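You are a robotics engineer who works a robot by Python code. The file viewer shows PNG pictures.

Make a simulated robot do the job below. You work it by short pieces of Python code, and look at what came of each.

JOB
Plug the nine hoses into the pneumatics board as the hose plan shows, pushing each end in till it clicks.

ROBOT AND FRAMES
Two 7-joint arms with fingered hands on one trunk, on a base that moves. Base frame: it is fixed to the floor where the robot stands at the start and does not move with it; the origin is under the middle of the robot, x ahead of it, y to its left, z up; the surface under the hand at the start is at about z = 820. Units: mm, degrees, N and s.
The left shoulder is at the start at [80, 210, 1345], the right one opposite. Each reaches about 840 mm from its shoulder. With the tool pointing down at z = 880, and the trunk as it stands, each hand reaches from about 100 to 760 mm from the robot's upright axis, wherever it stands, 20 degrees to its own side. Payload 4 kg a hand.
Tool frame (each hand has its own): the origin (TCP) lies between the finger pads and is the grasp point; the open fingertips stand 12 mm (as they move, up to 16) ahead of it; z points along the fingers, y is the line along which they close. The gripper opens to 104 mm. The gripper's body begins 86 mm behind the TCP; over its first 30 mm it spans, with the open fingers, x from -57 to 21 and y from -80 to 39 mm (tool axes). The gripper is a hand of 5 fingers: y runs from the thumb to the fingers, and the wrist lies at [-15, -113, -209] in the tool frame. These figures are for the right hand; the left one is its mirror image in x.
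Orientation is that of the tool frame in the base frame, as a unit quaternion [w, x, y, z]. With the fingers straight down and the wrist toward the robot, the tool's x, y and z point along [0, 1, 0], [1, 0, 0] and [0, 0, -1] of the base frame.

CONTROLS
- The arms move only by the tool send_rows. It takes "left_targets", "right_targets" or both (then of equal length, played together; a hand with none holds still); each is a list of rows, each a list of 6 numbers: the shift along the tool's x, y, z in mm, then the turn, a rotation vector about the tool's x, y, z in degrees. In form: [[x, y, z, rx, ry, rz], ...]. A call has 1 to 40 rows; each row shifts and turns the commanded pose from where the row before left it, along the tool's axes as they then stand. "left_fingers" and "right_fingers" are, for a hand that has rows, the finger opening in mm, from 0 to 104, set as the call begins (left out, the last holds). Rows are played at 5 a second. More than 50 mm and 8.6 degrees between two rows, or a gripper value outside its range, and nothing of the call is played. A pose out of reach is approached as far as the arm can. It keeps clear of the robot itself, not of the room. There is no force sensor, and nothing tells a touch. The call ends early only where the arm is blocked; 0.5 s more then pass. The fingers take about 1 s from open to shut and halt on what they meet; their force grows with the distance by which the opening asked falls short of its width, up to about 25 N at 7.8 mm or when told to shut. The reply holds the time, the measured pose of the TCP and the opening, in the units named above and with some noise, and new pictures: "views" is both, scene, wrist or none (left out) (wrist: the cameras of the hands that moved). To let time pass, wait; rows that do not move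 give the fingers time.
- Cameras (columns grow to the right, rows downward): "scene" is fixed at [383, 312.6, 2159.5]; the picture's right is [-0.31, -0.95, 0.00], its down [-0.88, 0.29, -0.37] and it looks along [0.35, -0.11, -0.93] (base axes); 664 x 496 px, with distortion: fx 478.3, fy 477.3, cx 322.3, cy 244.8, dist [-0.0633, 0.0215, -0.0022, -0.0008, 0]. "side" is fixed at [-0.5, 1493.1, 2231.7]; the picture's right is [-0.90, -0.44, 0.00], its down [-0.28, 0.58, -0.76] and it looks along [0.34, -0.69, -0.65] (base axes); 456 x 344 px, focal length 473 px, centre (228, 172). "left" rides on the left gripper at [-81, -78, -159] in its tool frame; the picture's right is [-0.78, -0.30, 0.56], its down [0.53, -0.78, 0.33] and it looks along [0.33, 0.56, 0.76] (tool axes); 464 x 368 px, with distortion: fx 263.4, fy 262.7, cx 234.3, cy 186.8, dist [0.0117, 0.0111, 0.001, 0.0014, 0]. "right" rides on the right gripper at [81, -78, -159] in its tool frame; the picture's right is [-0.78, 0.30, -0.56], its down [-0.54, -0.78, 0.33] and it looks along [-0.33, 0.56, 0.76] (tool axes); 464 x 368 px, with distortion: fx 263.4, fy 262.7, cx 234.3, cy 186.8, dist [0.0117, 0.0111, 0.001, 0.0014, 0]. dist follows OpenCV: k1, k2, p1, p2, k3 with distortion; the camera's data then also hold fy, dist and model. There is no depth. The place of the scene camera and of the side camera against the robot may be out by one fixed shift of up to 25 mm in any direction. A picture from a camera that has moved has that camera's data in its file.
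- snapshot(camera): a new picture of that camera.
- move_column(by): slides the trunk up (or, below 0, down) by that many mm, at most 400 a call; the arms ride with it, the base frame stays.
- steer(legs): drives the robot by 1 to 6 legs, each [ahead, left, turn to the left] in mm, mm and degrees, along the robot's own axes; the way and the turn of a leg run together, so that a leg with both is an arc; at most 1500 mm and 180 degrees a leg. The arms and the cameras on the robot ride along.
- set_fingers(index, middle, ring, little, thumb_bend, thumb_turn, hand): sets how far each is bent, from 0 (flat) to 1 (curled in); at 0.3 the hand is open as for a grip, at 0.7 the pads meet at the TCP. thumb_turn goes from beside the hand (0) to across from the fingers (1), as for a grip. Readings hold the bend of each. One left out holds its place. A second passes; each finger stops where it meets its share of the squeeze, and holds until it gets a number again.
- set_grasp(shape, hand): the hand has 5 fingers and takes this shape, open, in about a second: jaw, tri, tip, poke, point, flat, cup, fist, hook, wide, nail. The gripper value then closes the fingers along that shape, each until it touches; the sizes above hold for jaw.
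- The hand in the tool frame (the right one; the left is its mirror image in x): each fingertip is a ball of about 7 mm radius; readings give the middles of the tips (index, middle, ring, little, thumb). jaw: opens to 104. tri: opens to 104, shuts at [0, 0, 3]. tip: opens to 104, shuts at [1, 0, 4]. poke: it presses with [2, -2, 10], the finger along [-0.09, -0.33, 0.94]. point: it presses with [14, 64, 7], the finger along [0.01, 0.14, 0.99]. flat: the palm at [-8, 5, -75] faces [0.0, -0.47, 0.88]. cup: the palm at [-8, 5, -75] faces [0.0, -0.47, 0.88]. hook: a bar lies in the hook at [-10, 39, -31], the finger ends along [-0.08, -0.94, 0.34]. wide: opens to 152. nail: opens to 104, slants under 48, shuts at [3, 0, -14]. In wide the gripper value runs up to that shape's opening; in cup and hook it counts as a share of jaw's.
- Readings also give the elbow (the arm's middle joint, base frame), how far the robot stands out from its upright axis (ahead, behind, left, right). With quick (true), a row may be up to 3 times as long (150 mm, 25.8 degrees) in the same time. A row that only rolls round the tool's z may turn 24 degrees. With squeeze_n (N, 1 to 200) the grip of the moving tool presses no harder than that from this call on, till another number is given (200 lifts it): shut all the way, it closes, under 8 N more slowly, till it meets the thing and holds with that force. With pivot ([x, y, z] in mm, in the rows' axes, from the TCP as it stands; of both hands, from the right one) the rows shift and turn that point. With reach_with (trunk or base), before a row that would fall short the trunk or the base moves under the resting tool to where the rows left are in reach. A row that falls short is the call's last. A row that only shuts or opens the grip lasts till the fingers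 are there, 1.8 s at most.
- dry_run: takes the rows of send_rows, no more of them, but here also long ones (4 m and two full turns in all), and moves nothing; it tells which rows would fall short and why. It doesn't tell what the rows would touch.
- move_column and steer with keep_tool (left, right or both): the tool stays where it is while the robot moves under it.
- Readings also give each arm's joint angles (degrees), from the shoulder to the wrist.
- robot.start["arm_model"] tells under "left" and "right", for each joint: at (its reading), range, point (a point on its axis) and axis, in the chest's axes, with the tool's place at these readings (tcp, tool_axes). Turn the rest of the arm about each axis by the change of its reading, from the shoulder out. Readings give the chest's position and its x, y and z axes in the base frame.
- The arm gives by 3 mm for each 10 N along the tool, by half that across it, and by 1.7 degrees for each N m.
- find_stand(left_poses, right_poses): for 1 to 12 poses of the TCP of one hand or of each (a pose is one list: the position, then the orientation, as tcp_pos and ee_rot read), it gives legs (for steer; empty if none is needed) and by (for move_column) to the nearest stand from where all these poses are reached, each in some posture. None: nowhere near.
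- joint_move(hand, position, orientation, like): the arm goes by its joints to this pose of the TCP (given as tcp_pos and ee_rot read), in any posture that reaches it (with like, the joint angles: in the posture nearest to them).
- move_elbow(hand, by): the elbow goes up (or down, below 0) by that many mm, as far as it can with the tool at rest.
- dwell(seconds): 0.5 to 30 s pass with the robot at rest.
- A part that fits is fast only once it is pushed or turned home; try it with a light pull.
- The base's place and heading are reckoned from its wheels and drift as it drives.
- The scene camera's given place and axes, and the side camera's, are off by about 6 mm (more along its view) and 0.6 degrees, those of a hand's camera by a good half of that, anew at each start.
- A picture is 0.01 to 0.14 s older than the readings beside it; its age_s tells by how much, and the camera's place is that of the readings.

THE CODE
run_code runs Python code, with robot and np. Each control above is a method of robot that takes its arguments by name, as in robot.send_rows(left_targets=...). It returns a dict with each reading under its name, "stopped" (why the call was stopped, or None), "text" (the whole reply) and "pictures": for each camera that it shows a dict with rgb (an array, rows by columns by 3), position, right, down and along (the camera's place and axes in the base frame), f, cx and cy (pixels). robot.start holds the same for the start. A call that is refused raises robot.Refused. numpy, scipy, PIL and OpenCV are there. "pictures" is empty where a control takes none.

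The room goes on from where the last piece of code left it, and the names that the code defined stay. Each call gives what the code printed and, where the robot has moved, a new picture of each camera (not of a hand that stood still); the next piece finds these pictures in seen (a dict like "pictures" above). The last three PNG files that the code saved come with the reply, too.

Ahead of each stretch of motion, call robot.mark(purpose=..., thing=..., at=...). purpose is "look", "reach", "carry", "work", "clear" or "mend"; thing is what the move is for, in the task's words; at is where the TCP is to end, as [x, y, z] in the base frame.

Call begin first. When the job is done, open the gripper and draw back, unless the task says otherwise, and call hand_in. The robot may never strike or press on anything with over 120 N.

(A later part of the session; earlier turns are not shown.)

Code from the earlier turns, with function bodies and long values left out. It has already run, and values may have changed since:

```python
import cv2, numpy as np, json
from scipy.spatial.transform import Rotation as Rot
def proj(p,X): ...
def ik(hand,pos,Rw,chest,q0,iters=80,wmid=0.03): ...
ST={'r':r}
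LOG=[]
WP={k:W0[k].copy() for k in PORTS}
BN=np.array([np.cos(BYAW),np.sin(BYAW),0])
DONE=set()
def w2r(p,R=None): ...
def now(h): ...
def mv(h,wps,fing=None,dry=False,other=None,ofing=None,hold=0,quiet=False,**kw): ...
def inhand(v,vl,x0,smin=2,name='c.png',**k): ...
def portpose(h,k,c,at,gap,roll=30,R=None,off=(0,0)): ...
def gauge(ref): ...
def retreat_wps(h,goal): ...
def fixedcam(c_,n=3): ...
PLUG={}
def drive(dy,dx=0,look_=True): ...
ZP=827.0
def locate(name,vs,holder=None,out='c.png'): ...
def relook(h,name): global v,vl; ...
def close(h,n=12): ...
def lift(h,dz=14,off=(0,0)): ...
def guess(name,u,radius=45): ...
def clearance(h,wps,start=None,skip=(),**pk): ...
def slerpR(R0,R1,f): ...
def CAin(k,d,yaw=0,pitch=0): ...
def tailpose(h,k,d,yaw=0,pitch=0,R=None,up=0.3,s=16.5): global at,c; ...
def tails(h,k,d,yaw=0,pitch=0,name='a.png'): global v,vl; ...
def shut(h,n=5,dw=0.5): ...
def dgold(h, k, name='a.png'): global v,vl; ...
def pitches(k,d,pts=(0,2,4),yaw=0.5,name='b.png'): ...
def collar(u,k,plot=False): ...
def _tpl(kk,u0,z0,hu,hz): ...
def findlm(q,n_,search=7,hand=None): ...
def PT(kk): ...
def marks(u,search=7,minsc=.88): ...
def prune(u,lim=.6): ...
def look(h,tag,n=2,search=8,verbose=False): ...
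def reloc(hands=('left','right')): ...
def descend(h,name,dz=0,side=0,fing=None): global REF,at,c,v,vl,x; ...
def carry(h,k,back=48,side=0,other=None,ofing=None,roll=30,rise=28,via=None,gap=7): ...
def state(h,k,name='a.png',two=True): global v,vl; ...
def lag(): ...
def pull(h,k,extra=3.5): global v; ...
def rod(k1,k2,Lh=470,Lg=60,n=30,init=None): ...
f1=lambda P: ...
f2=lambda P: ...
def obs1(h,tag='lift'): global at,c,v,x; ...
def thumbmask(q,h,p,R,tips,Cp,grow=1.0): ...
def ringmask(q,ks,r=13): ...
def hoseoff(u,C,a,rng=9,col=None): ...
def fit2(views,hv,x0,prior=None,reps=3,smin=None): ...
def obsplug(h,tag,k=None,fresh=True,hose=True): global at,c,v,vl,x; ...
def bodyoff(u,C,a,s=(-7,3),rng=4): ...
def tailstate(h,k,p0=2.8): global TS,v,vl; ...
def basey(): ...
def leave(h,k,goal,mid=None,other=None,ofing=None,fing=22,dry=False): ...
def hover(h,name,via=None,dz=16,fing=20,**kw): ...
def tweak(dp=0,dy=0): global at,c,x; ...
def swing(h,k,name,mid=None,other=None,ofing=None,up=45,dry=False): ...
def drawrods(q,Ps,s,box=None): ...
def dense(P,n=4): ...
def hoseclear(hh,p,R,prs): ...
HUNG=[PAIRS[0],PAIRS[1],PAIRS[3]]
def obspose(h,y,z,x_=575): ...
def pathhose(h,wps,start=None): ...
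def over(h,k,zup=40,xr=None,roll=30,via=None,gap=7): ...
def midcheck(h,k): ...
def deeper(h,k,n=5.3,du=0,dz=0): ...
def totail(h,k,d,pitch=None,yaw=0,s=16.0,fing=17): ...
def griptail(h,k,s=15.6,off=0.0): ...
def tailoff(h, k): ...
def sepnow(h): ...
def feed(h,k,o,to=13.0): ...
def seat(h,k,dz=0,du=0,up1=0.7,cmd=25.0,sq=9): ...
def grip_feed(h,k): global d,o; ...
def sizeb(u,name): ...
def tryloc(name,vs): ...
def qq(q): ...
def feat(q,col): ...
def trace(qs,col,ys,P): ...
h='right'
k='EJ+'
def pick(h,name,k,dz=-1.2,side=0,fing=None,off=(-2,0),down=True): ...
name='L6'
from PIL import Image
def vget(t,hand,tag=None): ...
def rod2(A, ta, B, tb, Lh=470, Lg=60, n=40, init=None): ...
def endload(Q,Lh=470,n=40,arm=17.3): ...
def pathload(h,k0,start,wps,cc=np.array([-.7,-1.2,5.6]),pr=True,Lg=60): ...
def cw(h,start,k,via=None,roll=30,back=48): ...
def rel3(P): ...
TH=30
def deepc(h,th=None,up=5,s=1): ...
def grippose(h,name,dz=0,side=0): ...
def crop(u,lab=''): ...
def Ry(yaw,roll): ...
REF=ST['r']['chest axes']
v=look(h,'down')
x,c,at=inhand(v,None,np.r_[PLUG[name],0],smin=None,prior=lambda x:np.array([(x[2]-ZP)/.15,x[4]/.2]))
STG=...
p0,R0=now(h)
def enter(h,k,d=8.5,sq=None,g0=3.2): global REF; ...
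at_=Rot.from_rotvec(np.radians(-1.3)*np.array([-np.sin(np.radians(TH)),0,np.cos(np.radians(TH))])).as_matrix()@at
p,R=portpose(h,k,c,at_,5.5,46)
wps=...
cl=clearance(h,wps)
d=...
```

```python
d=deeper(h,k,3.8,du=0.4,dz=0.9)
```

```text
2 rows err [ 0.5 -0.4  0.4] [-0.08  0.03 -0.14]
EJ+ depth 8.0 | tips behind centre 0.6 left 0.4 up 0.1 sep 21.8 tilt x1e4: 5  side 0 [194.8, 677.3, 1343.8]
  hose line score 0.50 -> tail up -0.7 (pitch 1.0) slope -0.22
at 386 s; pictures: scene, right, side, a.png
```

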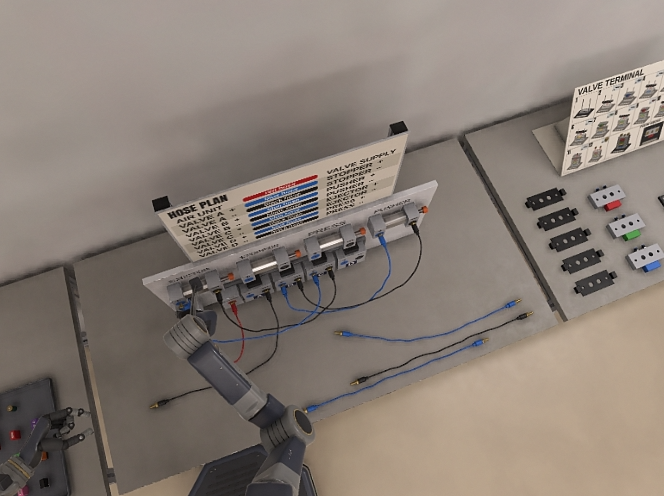

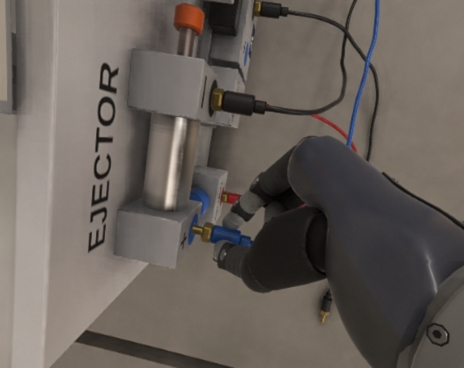

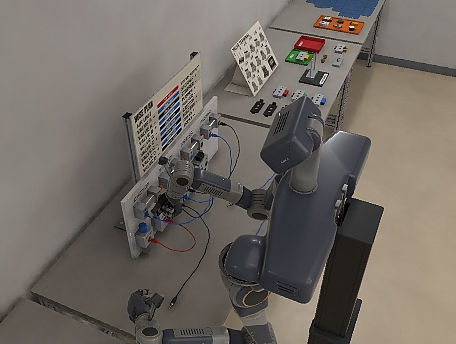

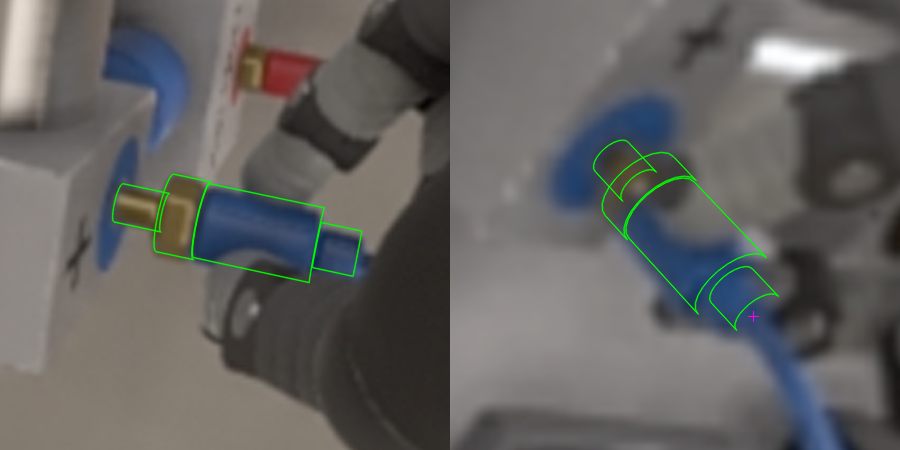

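```python
d=totail(h,k,d,pitch=2.0,yaw=1.8)
```

```text
EJ+ depth 8.3 yaw 0.0 pitch 2.6 (scores 0.68 0.50) | tips behind 16.5 left -0.5 up 0.4 -> off pinch plane 0.6 sep 33.3 | vs axis left -0.5 up -1.5 tilt x1e4: 1  side 1 [196.4, 677.4, 1345.5]
at 388 s; pictures: scene, right, side, a.png
```

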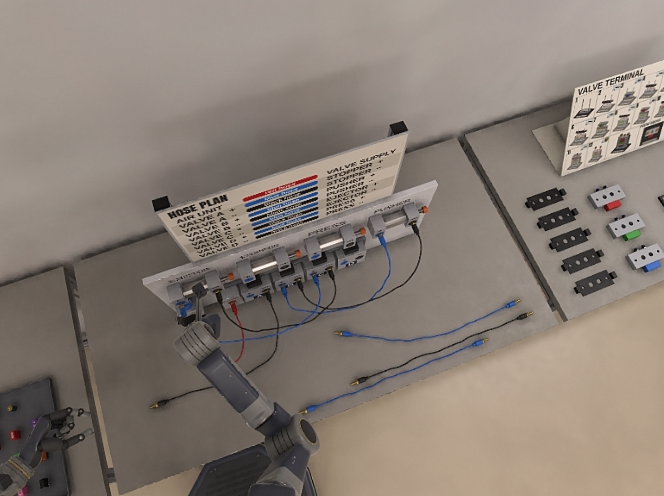

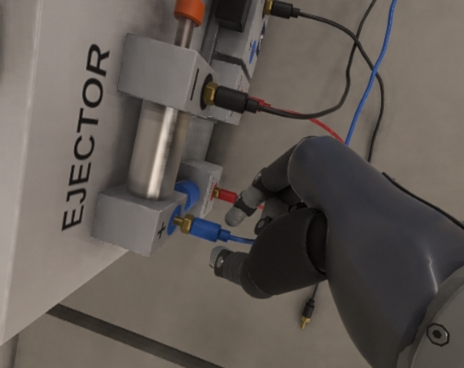

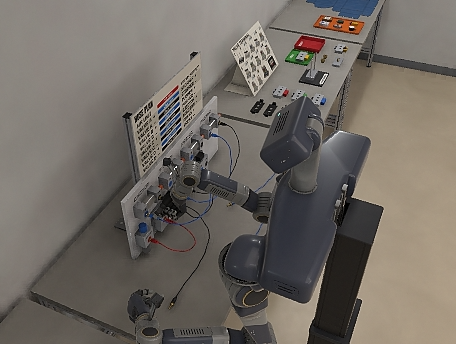

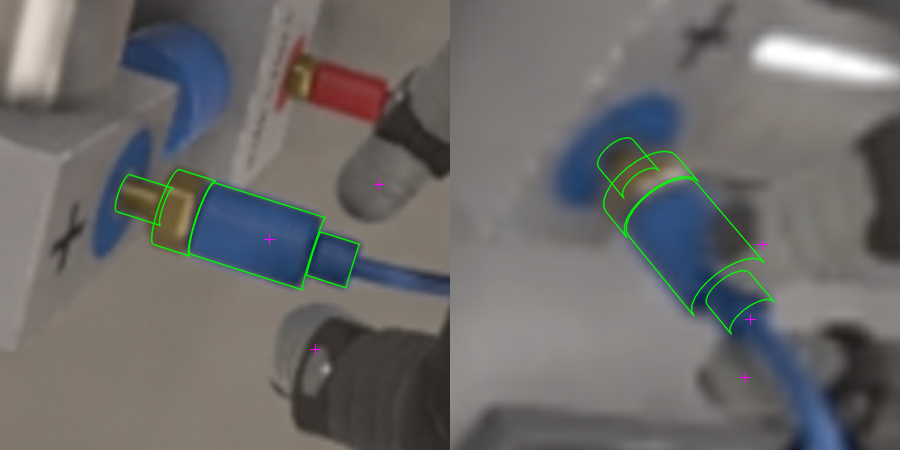

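```python
print(grip_feed(h,k))
```

```text
fix [ 0.9  0.5 -0.4]
1 rows err [ 0.3 -1.   0.7] [ 0.05  0.04 -0.22]
EJ+ depth 8.4 | tips behind centre 15.4 left -0.5 up -2.9 sep 20.1 tilt x1e4: 2  side 0 [196.3, 677.5, 1345.5]
  hose line score 0.48 -> tail up -2.0 (pitch 2.7) slope -0.06
  tail off axis: left -0.7 up -1.9 (scores 0.67 0.48)
use [-0.4 -2.3]
2 rows err [-1.3 -2.3 -0.2] [ 0.03  0.14 -0.09]
EJ+ depth 9.9 | tips behind centre 15.3 left -0.8 up -1.2 sep 19.5 tilt x1e4: 11  side 1 [194.3, 678.2, 1344.1]
  hose line score 0.49 -> tail up 0.0 (pitch -0.0) slope 0.00
  tail off axis: left -0.8 up -0.4 (scores 0.66 0.50)
True
at 390 s; pictures: scene, right, side, a.png
```

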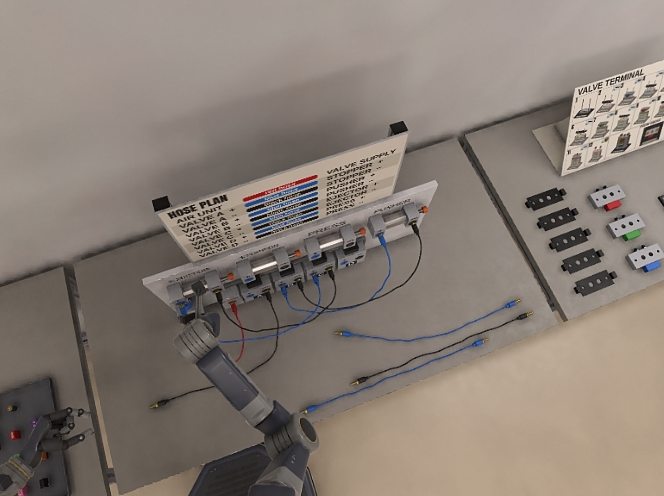

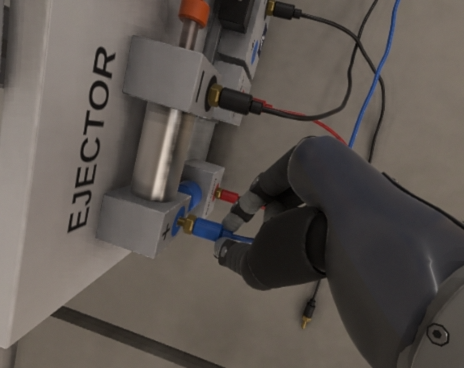

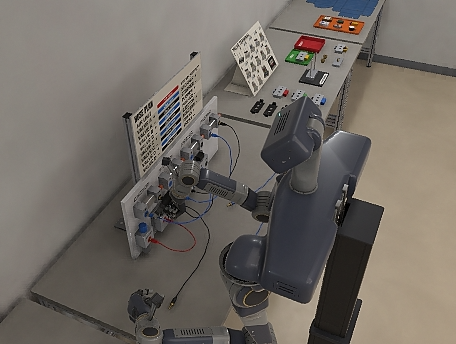

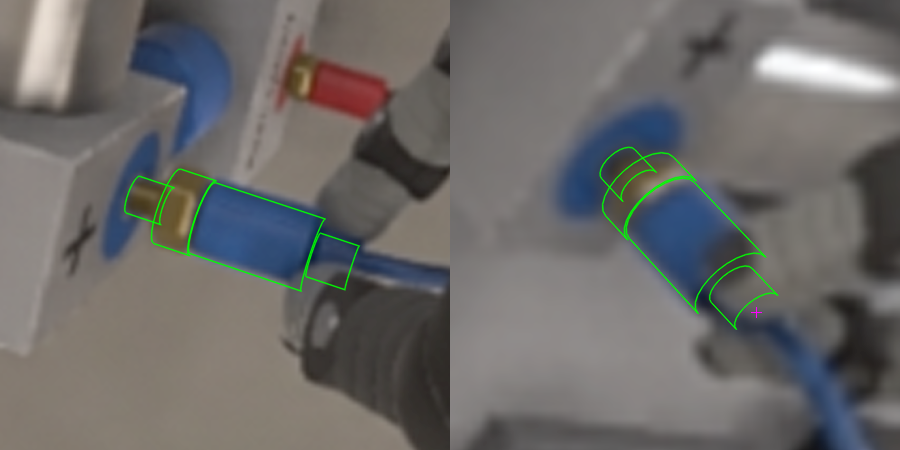

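```python
d=seat(h,k,dz=0.4,du=0.9,up1=0.6)
```

```text
push 12.6 lateral [-0.   0.9  0.4]
EJ+ depth 15.6 | tips behind centre 14.4 left -0.9 up -1.3 sep 19.7 tilt x1e4: 35  side 3 [192.1, 676.0, 1344.6]
  hose line score 0.50 -> tail up 0.2 (pitch -0.3) slope -0.04
at 391 s; pictures: scene, right, side, a.png
```

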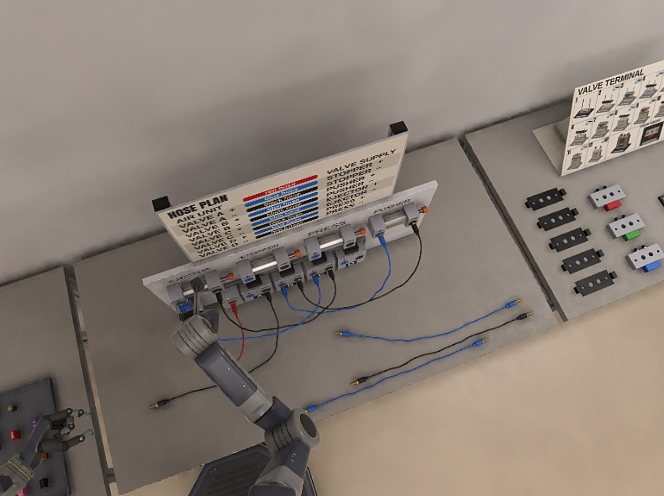

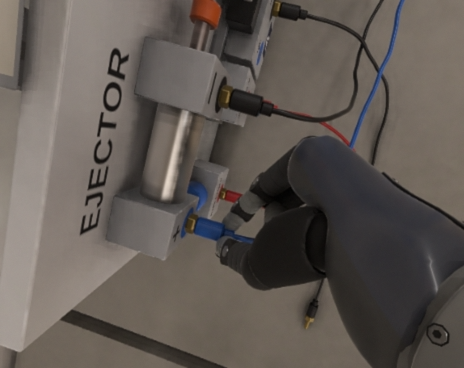

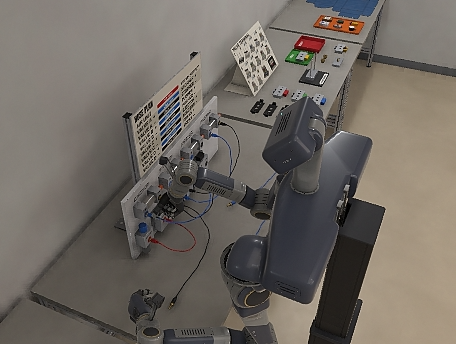

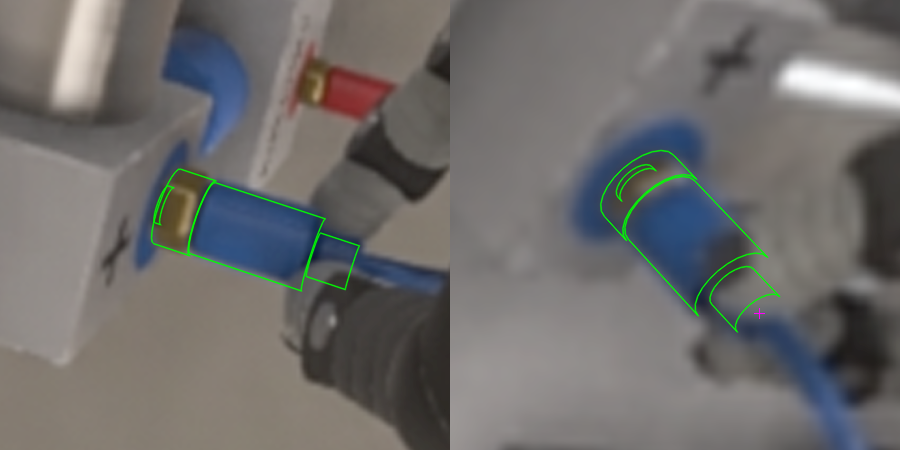

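```python
d=pull(h,k,3);print(DONE,sepnow(h))
```

```text
4 rows err [13.1  0.5  1.5] [ 0.26 -0.98 -0.19]
after pull EJ+ 15.6 3 tilt x1e4: -13  side -1 [199.2, 677.0, 1344.5]
{'PU+', 'B+', 'EJ+', 'AIR', 'PU-', 'C-', 'SUP', 'EJ-', 'B-', 'C+', 'A-'} 18.02498266295976
at 393 s; pictures: scene, right, left, side, a.png
```

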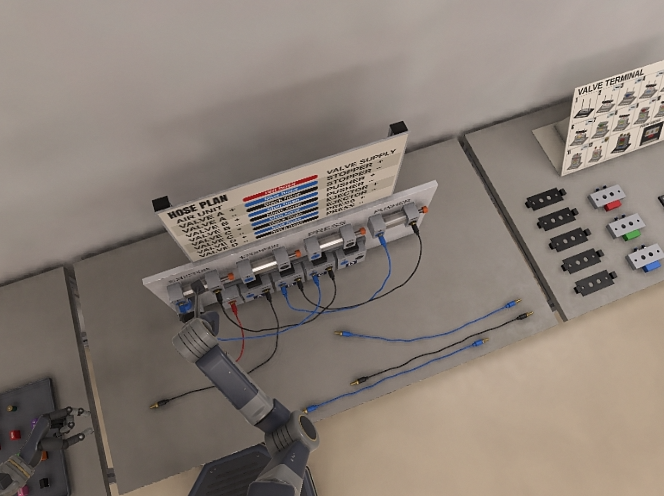

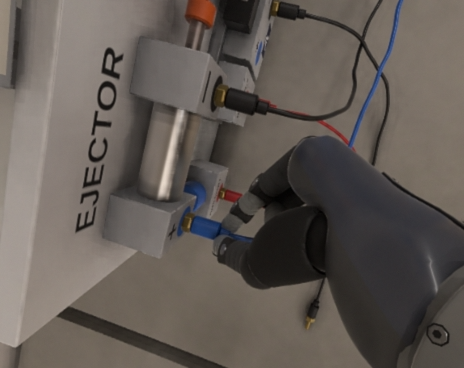

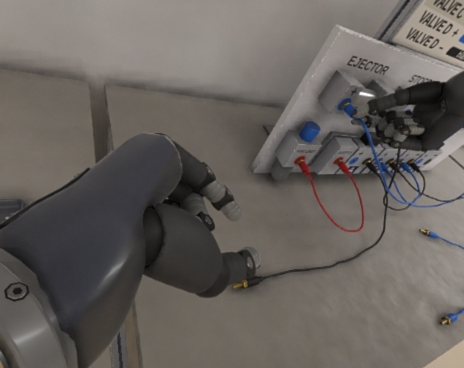

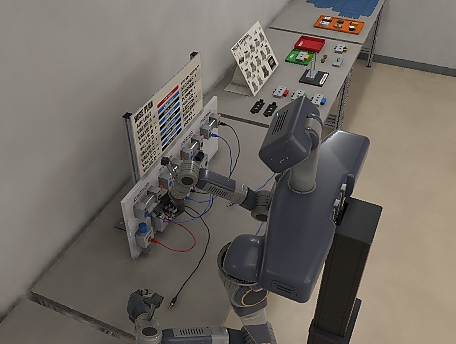

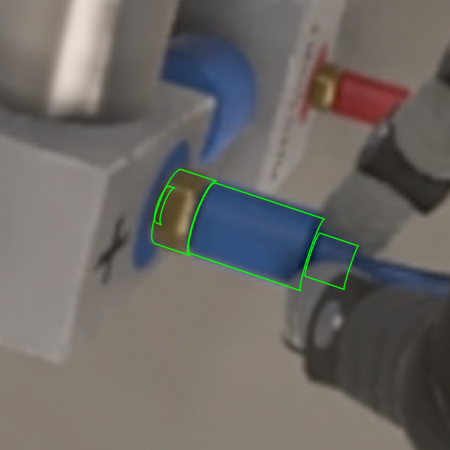

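```python
HUNG.append(('C+','EJ+'))
vl=look('left','o',3);COL='black';name='L4'
x=locate('L4',[vl],out='a.png')
def nomc(h):
    s=1 if h=='right' else -1;t=np.radians(TH);return np.array([1.3*s,-.9,6.2]),np.array([s*np.cos(t),0,np.sin(t)])
def pl(p,R):
    p_,R_=w2r(p,R) if w2r.__code__.co_argcount>1 else (None,None)
    q=Rot.from_matrix(R_).as_quat();return [float(t) for t in p_]+[float(q[3]),float(q[0]),float(q[1]),float(q[2])]
qn=ST['r']['right_joint angles']
for by in (500,540,580,620,677):
    ch=np.array([196,by,1345.]);out=[]
    for lab,hh,(p,R),q0 in [('pick','right',grippose('right','L4'),[20,-10,-20,85,15,-35,20]),('ST-','right',portpose('right','ST-',*nomc('right'),-7,30),qn),('obs','left',obspose('left',565,1030),ST['r']['left_joint angles'])]:
        q,e,er,el=ik(hh,p,R,ch,q0);out.append('%s %s e%.0f/%.0f el%s'%(lab,np.round(q).astype(int),e,er,np.round(el-ch*[1,1,0]).astype(int)))
    print(by,*out,sep='\n    ')
```

```text
plug [602.98 717.43 827.    91.2    0.02] sd [0.55 0.27 0.15 1.48 0.2 ] rms 5.6
L4 moved by [1.1 2.4 0.  1.4]
500
    pick [-36  21 -28  58 -17 -38  85] e0/0 el[ 157 -166 1059]
    ST- [ -3  30   1  91 -10 -97 102] e0/0 el[ 209 -205 1075]
    obs [ 11 -16   1 114  59 -68   1] e0/0 el[ -21  189 1062]
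540
    pick [-26  15 -32  65 -15 -38  78] e0/0 el[ 137 -195 1051]
    ST- [  8  30  -5  91  -5 -96 100] e0/0 el[ 209 -232 1076]
    obs [ 11 -17  -8 115  53 -61   6] e0/0 el[ -28  191 1064]
580
    pick [-14   9 -37  72 -11 -37  68] e0/0 el[ 111 -216 1046]
    ST- [ 18  31 -10  89  -1 -95  96] e0/0 el[ 208 -256 1078]
    obs [ 10 -17 -17 115  45 -54  12] e0/0 el[ -27  195 1064]
620
    pick [ -1   3 -40  77  -4 -35  54] e0/0 el[  79 -224 1045]
    ST- [ 25  33 -13  87   3 -94  93] e0/0 el[ 208 -278 1083]
    obs [ 11 -15 -27 113  37 -48  21] e0/0 el[ -19  200 1061]
677
    pick [  6  -4 -32  83   9 -35  30] e0/0 el[  36 -218 1047]
    ST- [ 34  36 -16  82   8 -91  87] e0/0 el[ 208 -307 1092]
    obs [ 13 -11 -42 109  22 -41  37] e0/0 el[   7  207 1053]
at 393 s; pictures: a.png
```

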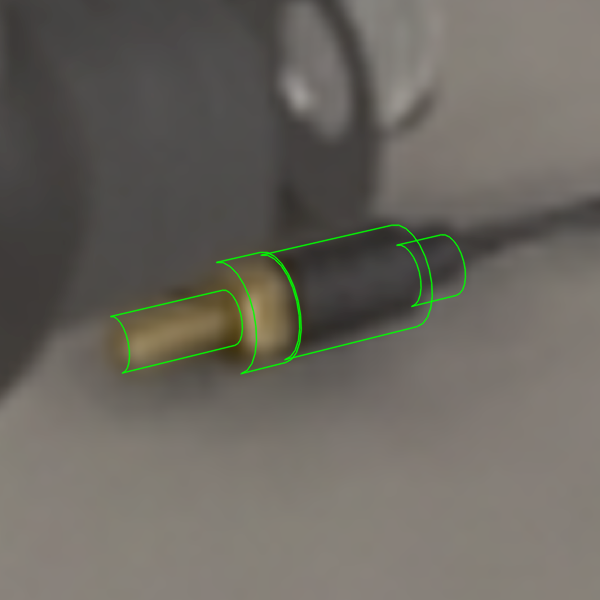

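```python
h='right';k='ST-'
c0,a0=nomc(h)
def simrod(k0,poses,Lg=52):
    init=None;out=[]
    for p,R in poses:
        a=R@a0;B=p+R@c0-17.3*a;init,Q=rod2(WP[k0]-BN*35,-BN,B,-a,init=init,Lg=Lg);M=endload(Q)*1000;y=R[:,1]
        i=init[:,0].argmin();j=init[:,2].argmin()
        print(np.round(p),'pinch %.0f cross %.0f'%(M@y,M@np.cross(a,y)),'xmin',np.round(init[i]),'zmin',np.round(init[j]),'hand',hoseclear(h,p,R,HUNG)[0]);out.append(init)
    return out
pp,RR=portpose(h,k,c0,a0,5,30)
poses=[grippose(h,'L4',14),(np.array([592,700,900.]),Ry(80,12)),(np.array([590,670,990.]),Ry(58,25)),(np.array([590,590,990.]),Ry(58,25)),(np.array([590,500,990.]),Ry(58,25)),(np.array([610,400,1035.]),Ry(30,30)),(np.array([660,320,1045.]),Ry(8,30)),(pp-BN*40,RR),(pp,RR)]
rr=simrod('A-',poses)
q=fixedcam('scene',2);im=cv2.resize(q['rgb'].astype(np.uint8)[230:450,120:440],None,fx=4,fy=4,interpolation=cv2.INTER_CUBIC).copy()
for P,col in zip(rr,[(255,255,0),(0,255,0),(0,255,255),(255,0,255),(255,128,0),(255,255,255),(0,128,255),(128,255,128),(255,0,0)]):
    uv=(proj(q,P)-[120,230]+.5)*4;cv2.polylines(im,[uv.astype(np.int32)],False,col,1)
Image.fromarray(im).save('a.png')
```

```text
[604. 713. 846.] pinch 24 cross 2 xmin [595. 561. 823.] zmin [637. 417. 823.] hand (76, 'AIR', 9)
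[592. 700. 900.] pinch 43 cross -10 xmin [582. 631. 858.] zmin [595. 536. 823.] hand (89, 'AIR', 9)
[590. 670. 990.] pinch 55 cross -54 xmin [573. 634. 967.] zmin [657. 474. 823.] hand (101, 'C+', 3)
[590. 590. 990.] pinch 59 cross -25 xmin [557. 539. 900.] zmin [604. 451. 823.] hand (75, 'C+', 3)
[590. 500. 990.] pinch 59 cross -18 xmin [540. 438. 858.] zmin [578. 369. 823.] hand (74, 'C+', 0)
[ 610.  400. 1035.] pinch 59 cross -26 xmin [537. 376. 890.] zmin [608. 348. 823.] hand (85, 'C-', 0)
[ 660.  320. 1045.] pinch 55 cross -36 xmin [571. 313. 868.] zmin [621. 363. 823.] hand (120, 'C-', 4)
[ 718.  290. 1039.] pinch 54 cross -42 xmin [615. 300. 830.] zmin [628. 343. 823.] hand (123, 'B-', 0)
[ 758.  292. 1039.] pinch 55 cross -46 xmin [640. 309. 823.] zmin [641. 320. 823.] hand (117, 'B-', 0)
at 393 s; pictures: a.png
```

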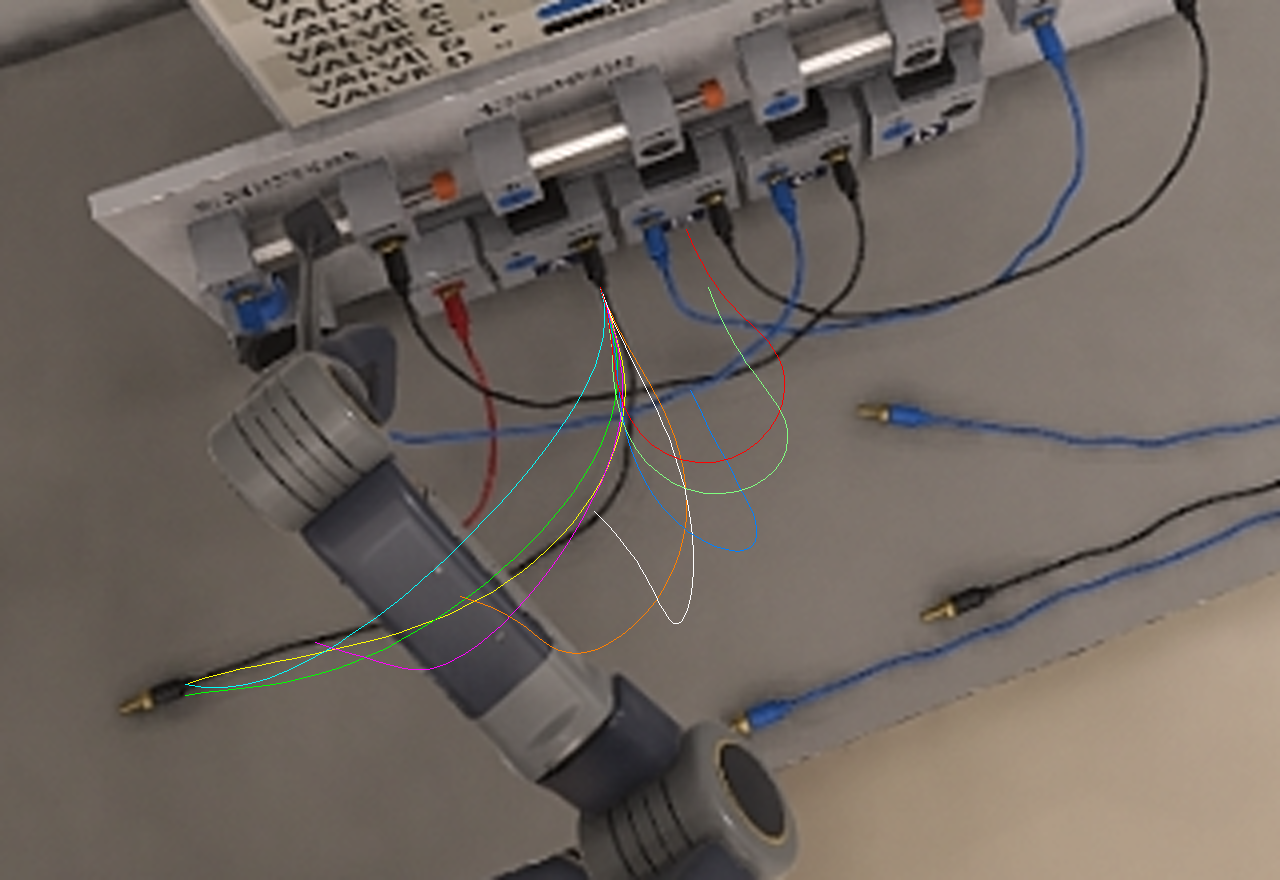

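```python
p,R=grippose(h,name,16);w=retreat_wps(h,(p,R));R0=now(h)[1];print([np.round(t[0]) for t in w])
wps=w[:2]+[(np.array([680,590,1085.]),slerpR(R0,R,.25)),(np.array([618,680,985.]),slerpR(R0,R,.7)),(p+[0,-12,45],R),(p,R)]
pathhose(h,wps);cl=clearance(h,wps,skip=('EJ+',));clearance(h,wps);d=mv(h,wps,dry=True)
```

```text
[array([ 751.,  558., 1042.]), array([ 730.,  536., 1062.]), array([604., 713., 848.])]
right hose clearance along path [8, 28, 34, 43, 57, 70, 74, 79, 86, 86, 86, 86, 88, 92, 91, 81, 75, 76]
clear: board (30.0, 0, 4) table 17 other hand 103 plugs (34.8, 'EJ-', 0, 3)
clear: board (30.0, 0, 4) table 17 other hand 103 plugs (-0.3, 'EJ+', 0, 0)
18 rows: every row is in reach
at 393 s; pictures: scene, side
```

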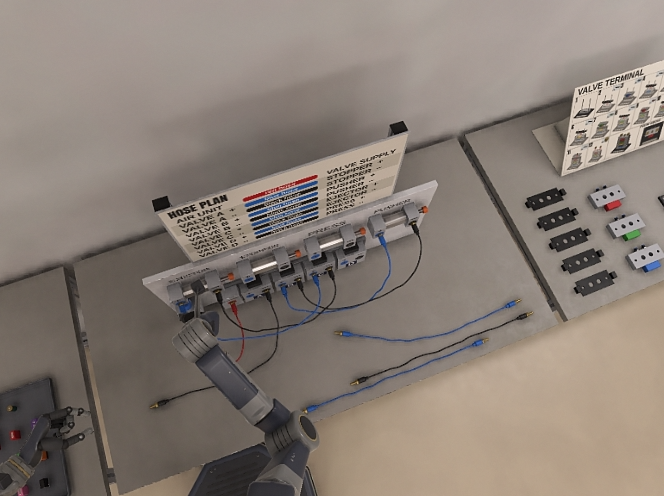

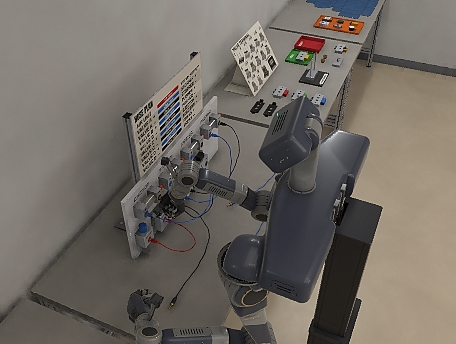

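```python
robot.mark(purpose='reach',thing='free black hose end for STOPPER -',at=[float(t) for t in w2r(grippose(h,name)[0])])
mv(h,wps,fing=19,squeeze_n=5);relook(h,name)
```

```text
18 rows err [-5.2  1.3 -0.2] [-0.01  0.13  0.1 ]
right t 396.5 pos [606.1 707.7 848. ] w 18.9 tips [1.1, 16.2, 3.8] [0.2, -17.1, 2.4] q [ 35.  -8. -57.  86.   8. -39.  24.] el [ 219.  480. 1048.]
FEW LANDMARKS right []
plug [604.84 719.42 827.04  93.72   0.12] sd [0.23 0.1  0.15 0.58 0.2 ] rms 6.3
L4 moved by [1.9 2.  0.  2.5]
at 396 s; pictures: scene, right, side, c.png
```

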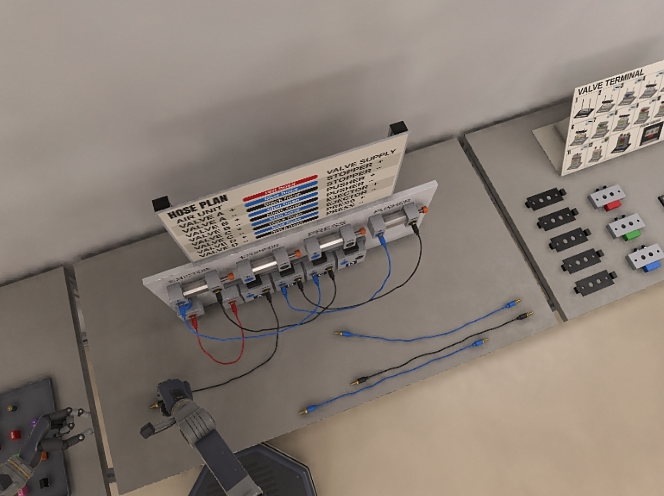

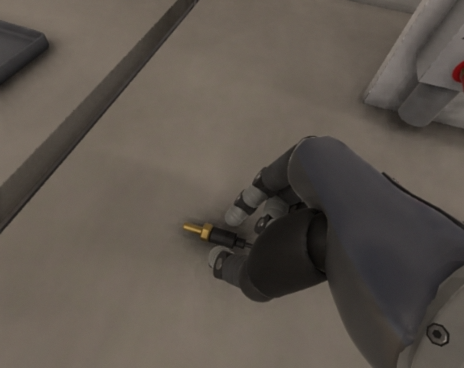

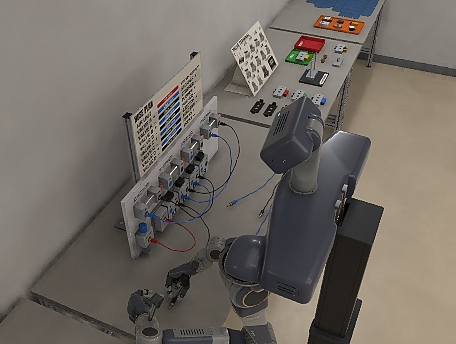

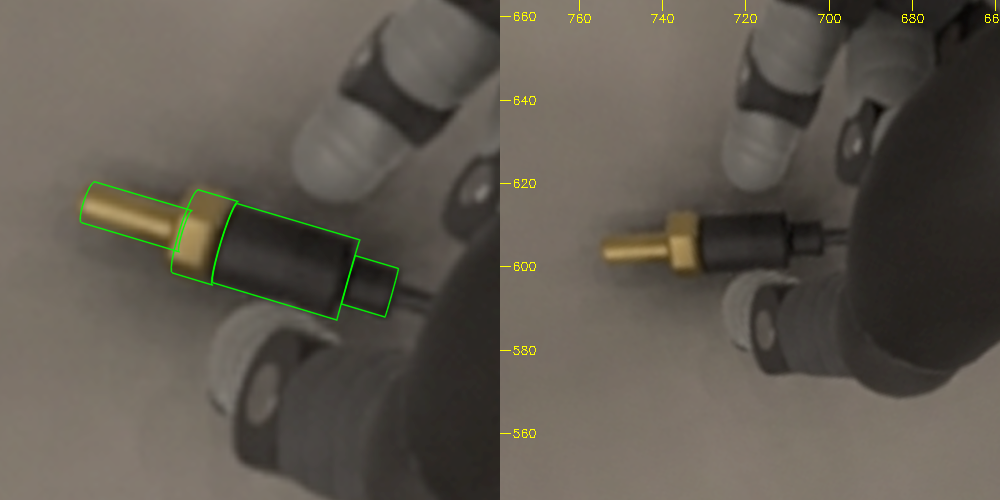

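```python
def pick(h,name,k,dz=-3.4,side=0,fing=None,off=(-2,0),down=True):
    global STG
    if down: descend(h,name,dz,side,fing)
    m=(v['tips'][0]+v['tips'][4])/2
    zz=(now(h)[0][2]+ST['r'][h+'_tcp_pos'][2])/2;tl=lag()*2.9;print('height',round(zz,1),'touch',round(tl,1))
    if not -0.5<(c-m)@at<5 or abs((c-m)[1])>2.4 or zz>834.2: print('NOT CLOSING');return False
    if tl<4.5:
        p0,R0=now(h);mv(h,[(p0+R0[:,1]*(c-m)[1]*.7+[0,0,-max(1.0,(6-tl)/2.9)],R0)],ease=False,quiet=True);gauge(REF)
    shut(h,5);sep=sepnow(h);gauge(REF)
    if sep<22.5: print('BAD GRIP',sep);return False
    robot.mark(purpose='carry',thing=COL+' hose end to '+k,at=[float(t) for t in w2r(WP[k]-BN*42)])
    lift(h,15,off=off);obs1(h);STG=[v]
    if h=='right': Image.fromarray(np.hstack([crop(vget(378.2,'right'),'good'),crop(v,'now')])).save('a.png')
    return True
print(pick(h,name,k,off=(-2,-3)))
```

```text
4 rows err [ 0.7 -1.6  3.7] [ 0.39 -0.46 -0.16]
right t 397.7 pos [614.1 706.6 832.5] w 19.2 tips [0.2, 12.9, 3.5] [0.2, -17.1, 2.4] q [ 34.  -4. -57.  81.  13. -36.  21.] el [ 232.  469. 1048.]
tilt x1e4: 8  side 4 [195.3, 677.3, 1345.1]
FEW LANDMARKS right []
tcp [ 2.  -0.9  2.9] z 831.7
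plug [604.56 719.26 827.03  93.89   0.1 ] sd [0.21 0.09 0.15 0.53 0.2 ] rms 5.8
in hand [ 2.6 -2.9  7. ] theta 30.2 yaw -0.3 below tips 2.3 ahead 4.1 side -0.8 sep 30.0
height 832.1 touch 8.0
right t 398.9 pos [616.1 706.9 832.3] w 6.2 tips [0.2, 11.0, 3.8] [1.0, -13.9, 1.9] q [ 34.  -4. -57.  81.  13. -36.  21.] el [ 232.  469. 1048.]
[0.66, 0.96, 0.98, 0.99, 0.67, 1.0]
tilt x1e4: 5  side 2 [195.6, 677.6, 1345.0]
3 rows err [-3.5  0.4 -3.9] [-0.17  0.31  0.09]
right t 399.9 pos [610.5 704.5 843.4] w 6.7 tips [0.2, 11.0, 3.8] [0.0, -14.0, 3.8] q [ 34.  -6. -56.  84.  13. -39.  20.] el [ 223.  478. 1049.]
FEW LANDMARKS right []
plug [601.87 716.2  838.77  94.93   0.54] sd [0.23 0.1  0.29 0.55 0.38] rms 6.1
in hand [ 2.7 -1.9  7.3] theta 29.5 yaw -1.3 below tips 1.8 ahead 4.0 side -0.4 sep 25.0
True
at 400 s; pictures: scene, right, side, c.png, a.png
```

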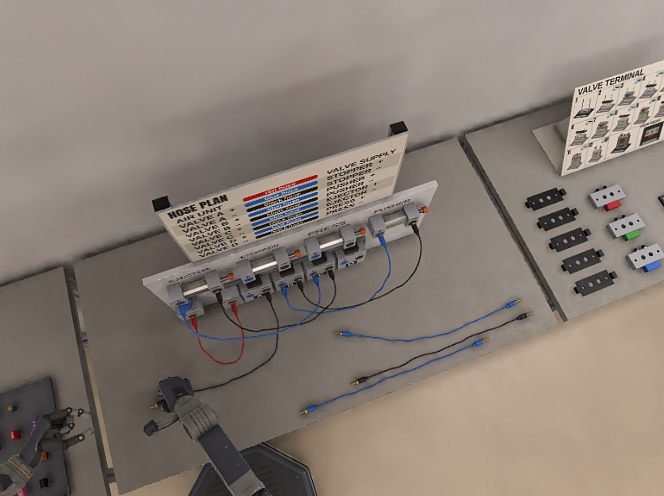

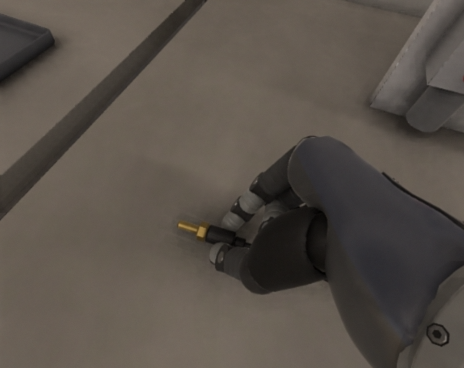

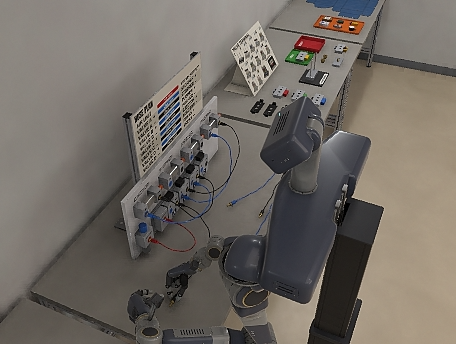

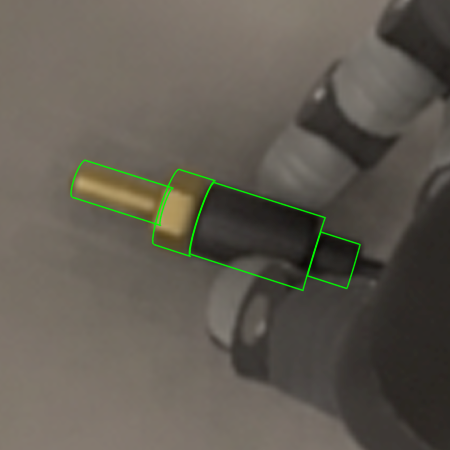

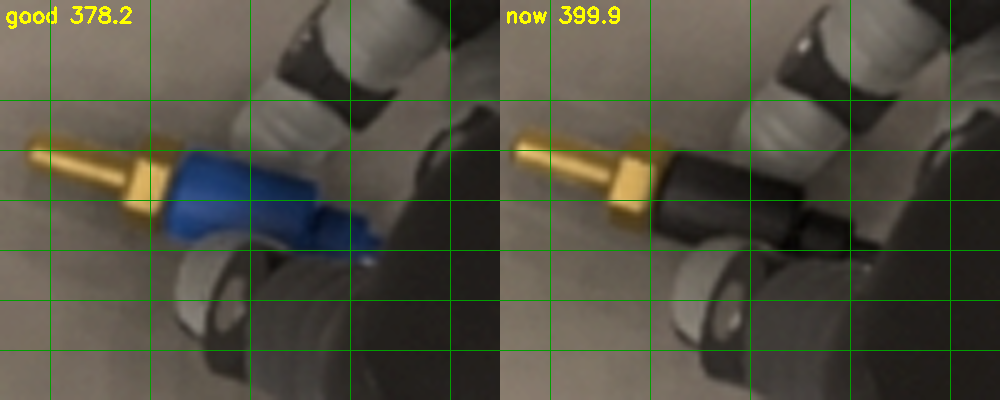

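```python
p0,R0=now(h)
wps=[(p0+[-6,-14,28],Ry(90,7)),(np.array([586,645,950.]),Ry(68,24))]
pathhose(h,wps);cl=clearance(h,wps);d=mv(h,wps,dry=True)
if 'every row' in d['text'] and cl>3:
    mv(h,wps,vmm=24,vdeg=7,squeeze_n=8);print(sepnow(h))
    if sepnow(h)>21.5:
        vs=drive(-170,dx=200-basey()[0]);print(sepnow(h),basey(),now(h)[0],now('left')[0])
        STG.append(vs[1]);Image.fromarray(np.hstack([crop(u) for u in STG])).save('a.png')
```

```text
right hose clearance along path [70, 69, 74, 84, 84, 83, 80]
clear: board (135.5, 0, 3) table 19 other hand 110 plugs (115.3, 'EJ+', 6, 3)
7 rows: every row is in reach
8 rows err [ 0.2 -1.5 -0.7] [-0.08 -0.03  0.04]
right t 401.9 pos [591.6 637.8 949.3] w 8.9 tips [0.2, 11.0, 3.8] [0.0, -14.1, 2.4] q [ 41.  -2. -59. 109.   6. -80.  56.] el [ 243.  468. 1046.]
25.139809068487377
base [207.4, 506.7, -1.0] t 403.9
epoch 11 [-2.35 -4.16  1.75] was [-1.26 -5.85  1.74] [14, 5] max res 0.09
25.139809068487377 [205.05163611 502.54147282   0.        ] [603.58830236 471.54353471 948.77585135] [ 598.72710933  660.86457281 1029.22404202]
at 404 s; pictures: scene, right, left, side, a.png
```

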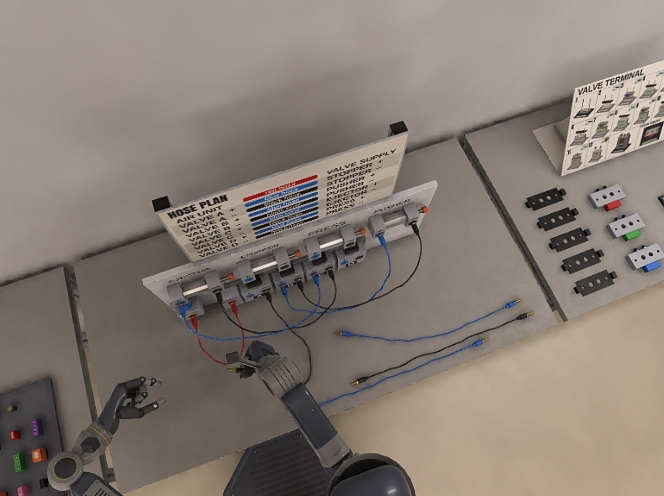

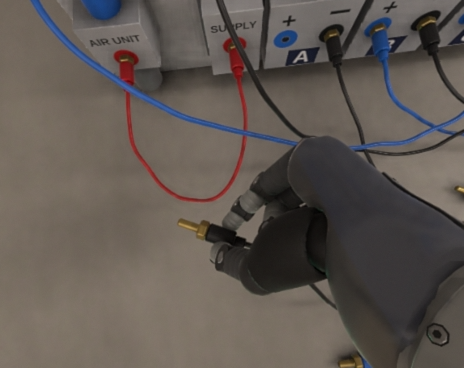

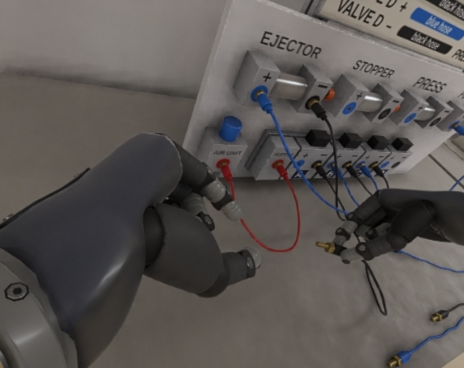

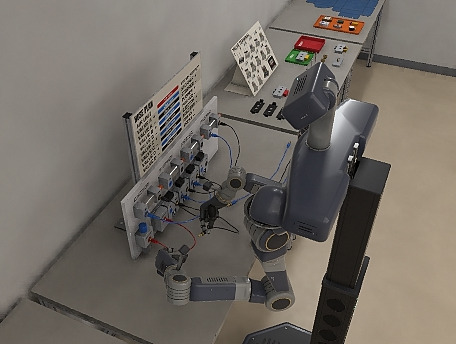

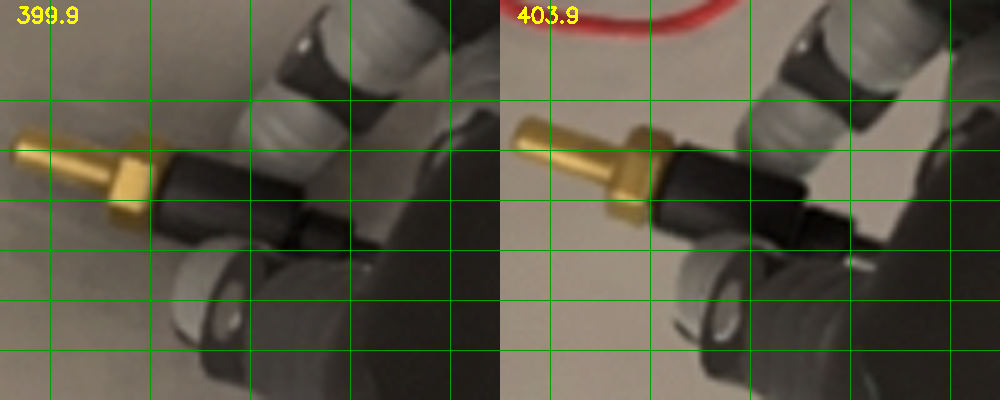

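```python
obsplug(h,'stage')
p,R=portpose(h,k,c,at,5.5,38)
wps=[(np.array([600,440,995.]),Ry(55,29)),(np.array([625,360,1040.]),Ry(28,35)),(p-BN*62+[0,6,5],Rot.from_euler('z',5,degrees=True).as_matrix()@R),(p-BN*14,R),(p,R)]
ob=[obspose('left',562,1030)]
pathhose(h,wps);pathhose('left',ob);cl=clearance(h,wps);d=mv(h,wps,dry=True,other=ob)
if 'every row' in d['text'] and cl>3:
    mv(h,wps,vmm=26,vdeg=7,other=ob);print(sepnow(h))
    if sepnow(h)>21:
        e=obsplug(h,'pre',k);STG.append(v);Image.fromarray(np.hstack([crop(u) for u in STG])).save('b.png')
```

```text
body only: yaw 65.8 pitch 3.7 | hose line: score 0.31 offset 8.6 slope -0.10
in hand [ 4.5 -1.8  2.4] theta 37.1 yaw -0.7 below tips -3.2 ahead 3.1 side -0.2 sep 25.1 sd [0.2 0.1 0.3 0.4 0.7]
right hose clearance along path [42, 53, 65, 71, 82, 94, 103, 112, 122, 131, 122, 113, 112]
left hose clearance along path [136, 125, 115, 111, 110]
clear: board (33.0, 12, 4) table 119 other hand 179 plugs (107.5, 'B-', 12, 0)
13 rows: every row is in reach
15 rows err [-0.1  1.1  0.9] [ 0.08 -0.11 -0.11]
right t 407.8 pos [ 752.6  282.5 1034.9] w 9.3 tips [0.2, 11.0, 3.8] [0.7, -13.5, 3.0] q [ 36.  26. -43. 101.   9. -92. 123.] el [ 368.  209. 1065.]
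24.51815653755396
body only: yaw -10.1 pitch 16.1 | hose line: score 0.22 offset 7.5 slope 0.02
in hand [ 3.8 -2.   5.2] theta 26.8 yaw 0.4 below tips 0.0 ahead 3.8 side -0.8 sep 24.5 sd [0.1 0.2 0.2 0.4 0.5]
ST- tip: depth -5.0 left -1.6 up 2.6 | yaw -7.1 pitch 7.4
at 408 s; pictures: scene, right, left, side, c.png, b.png
```

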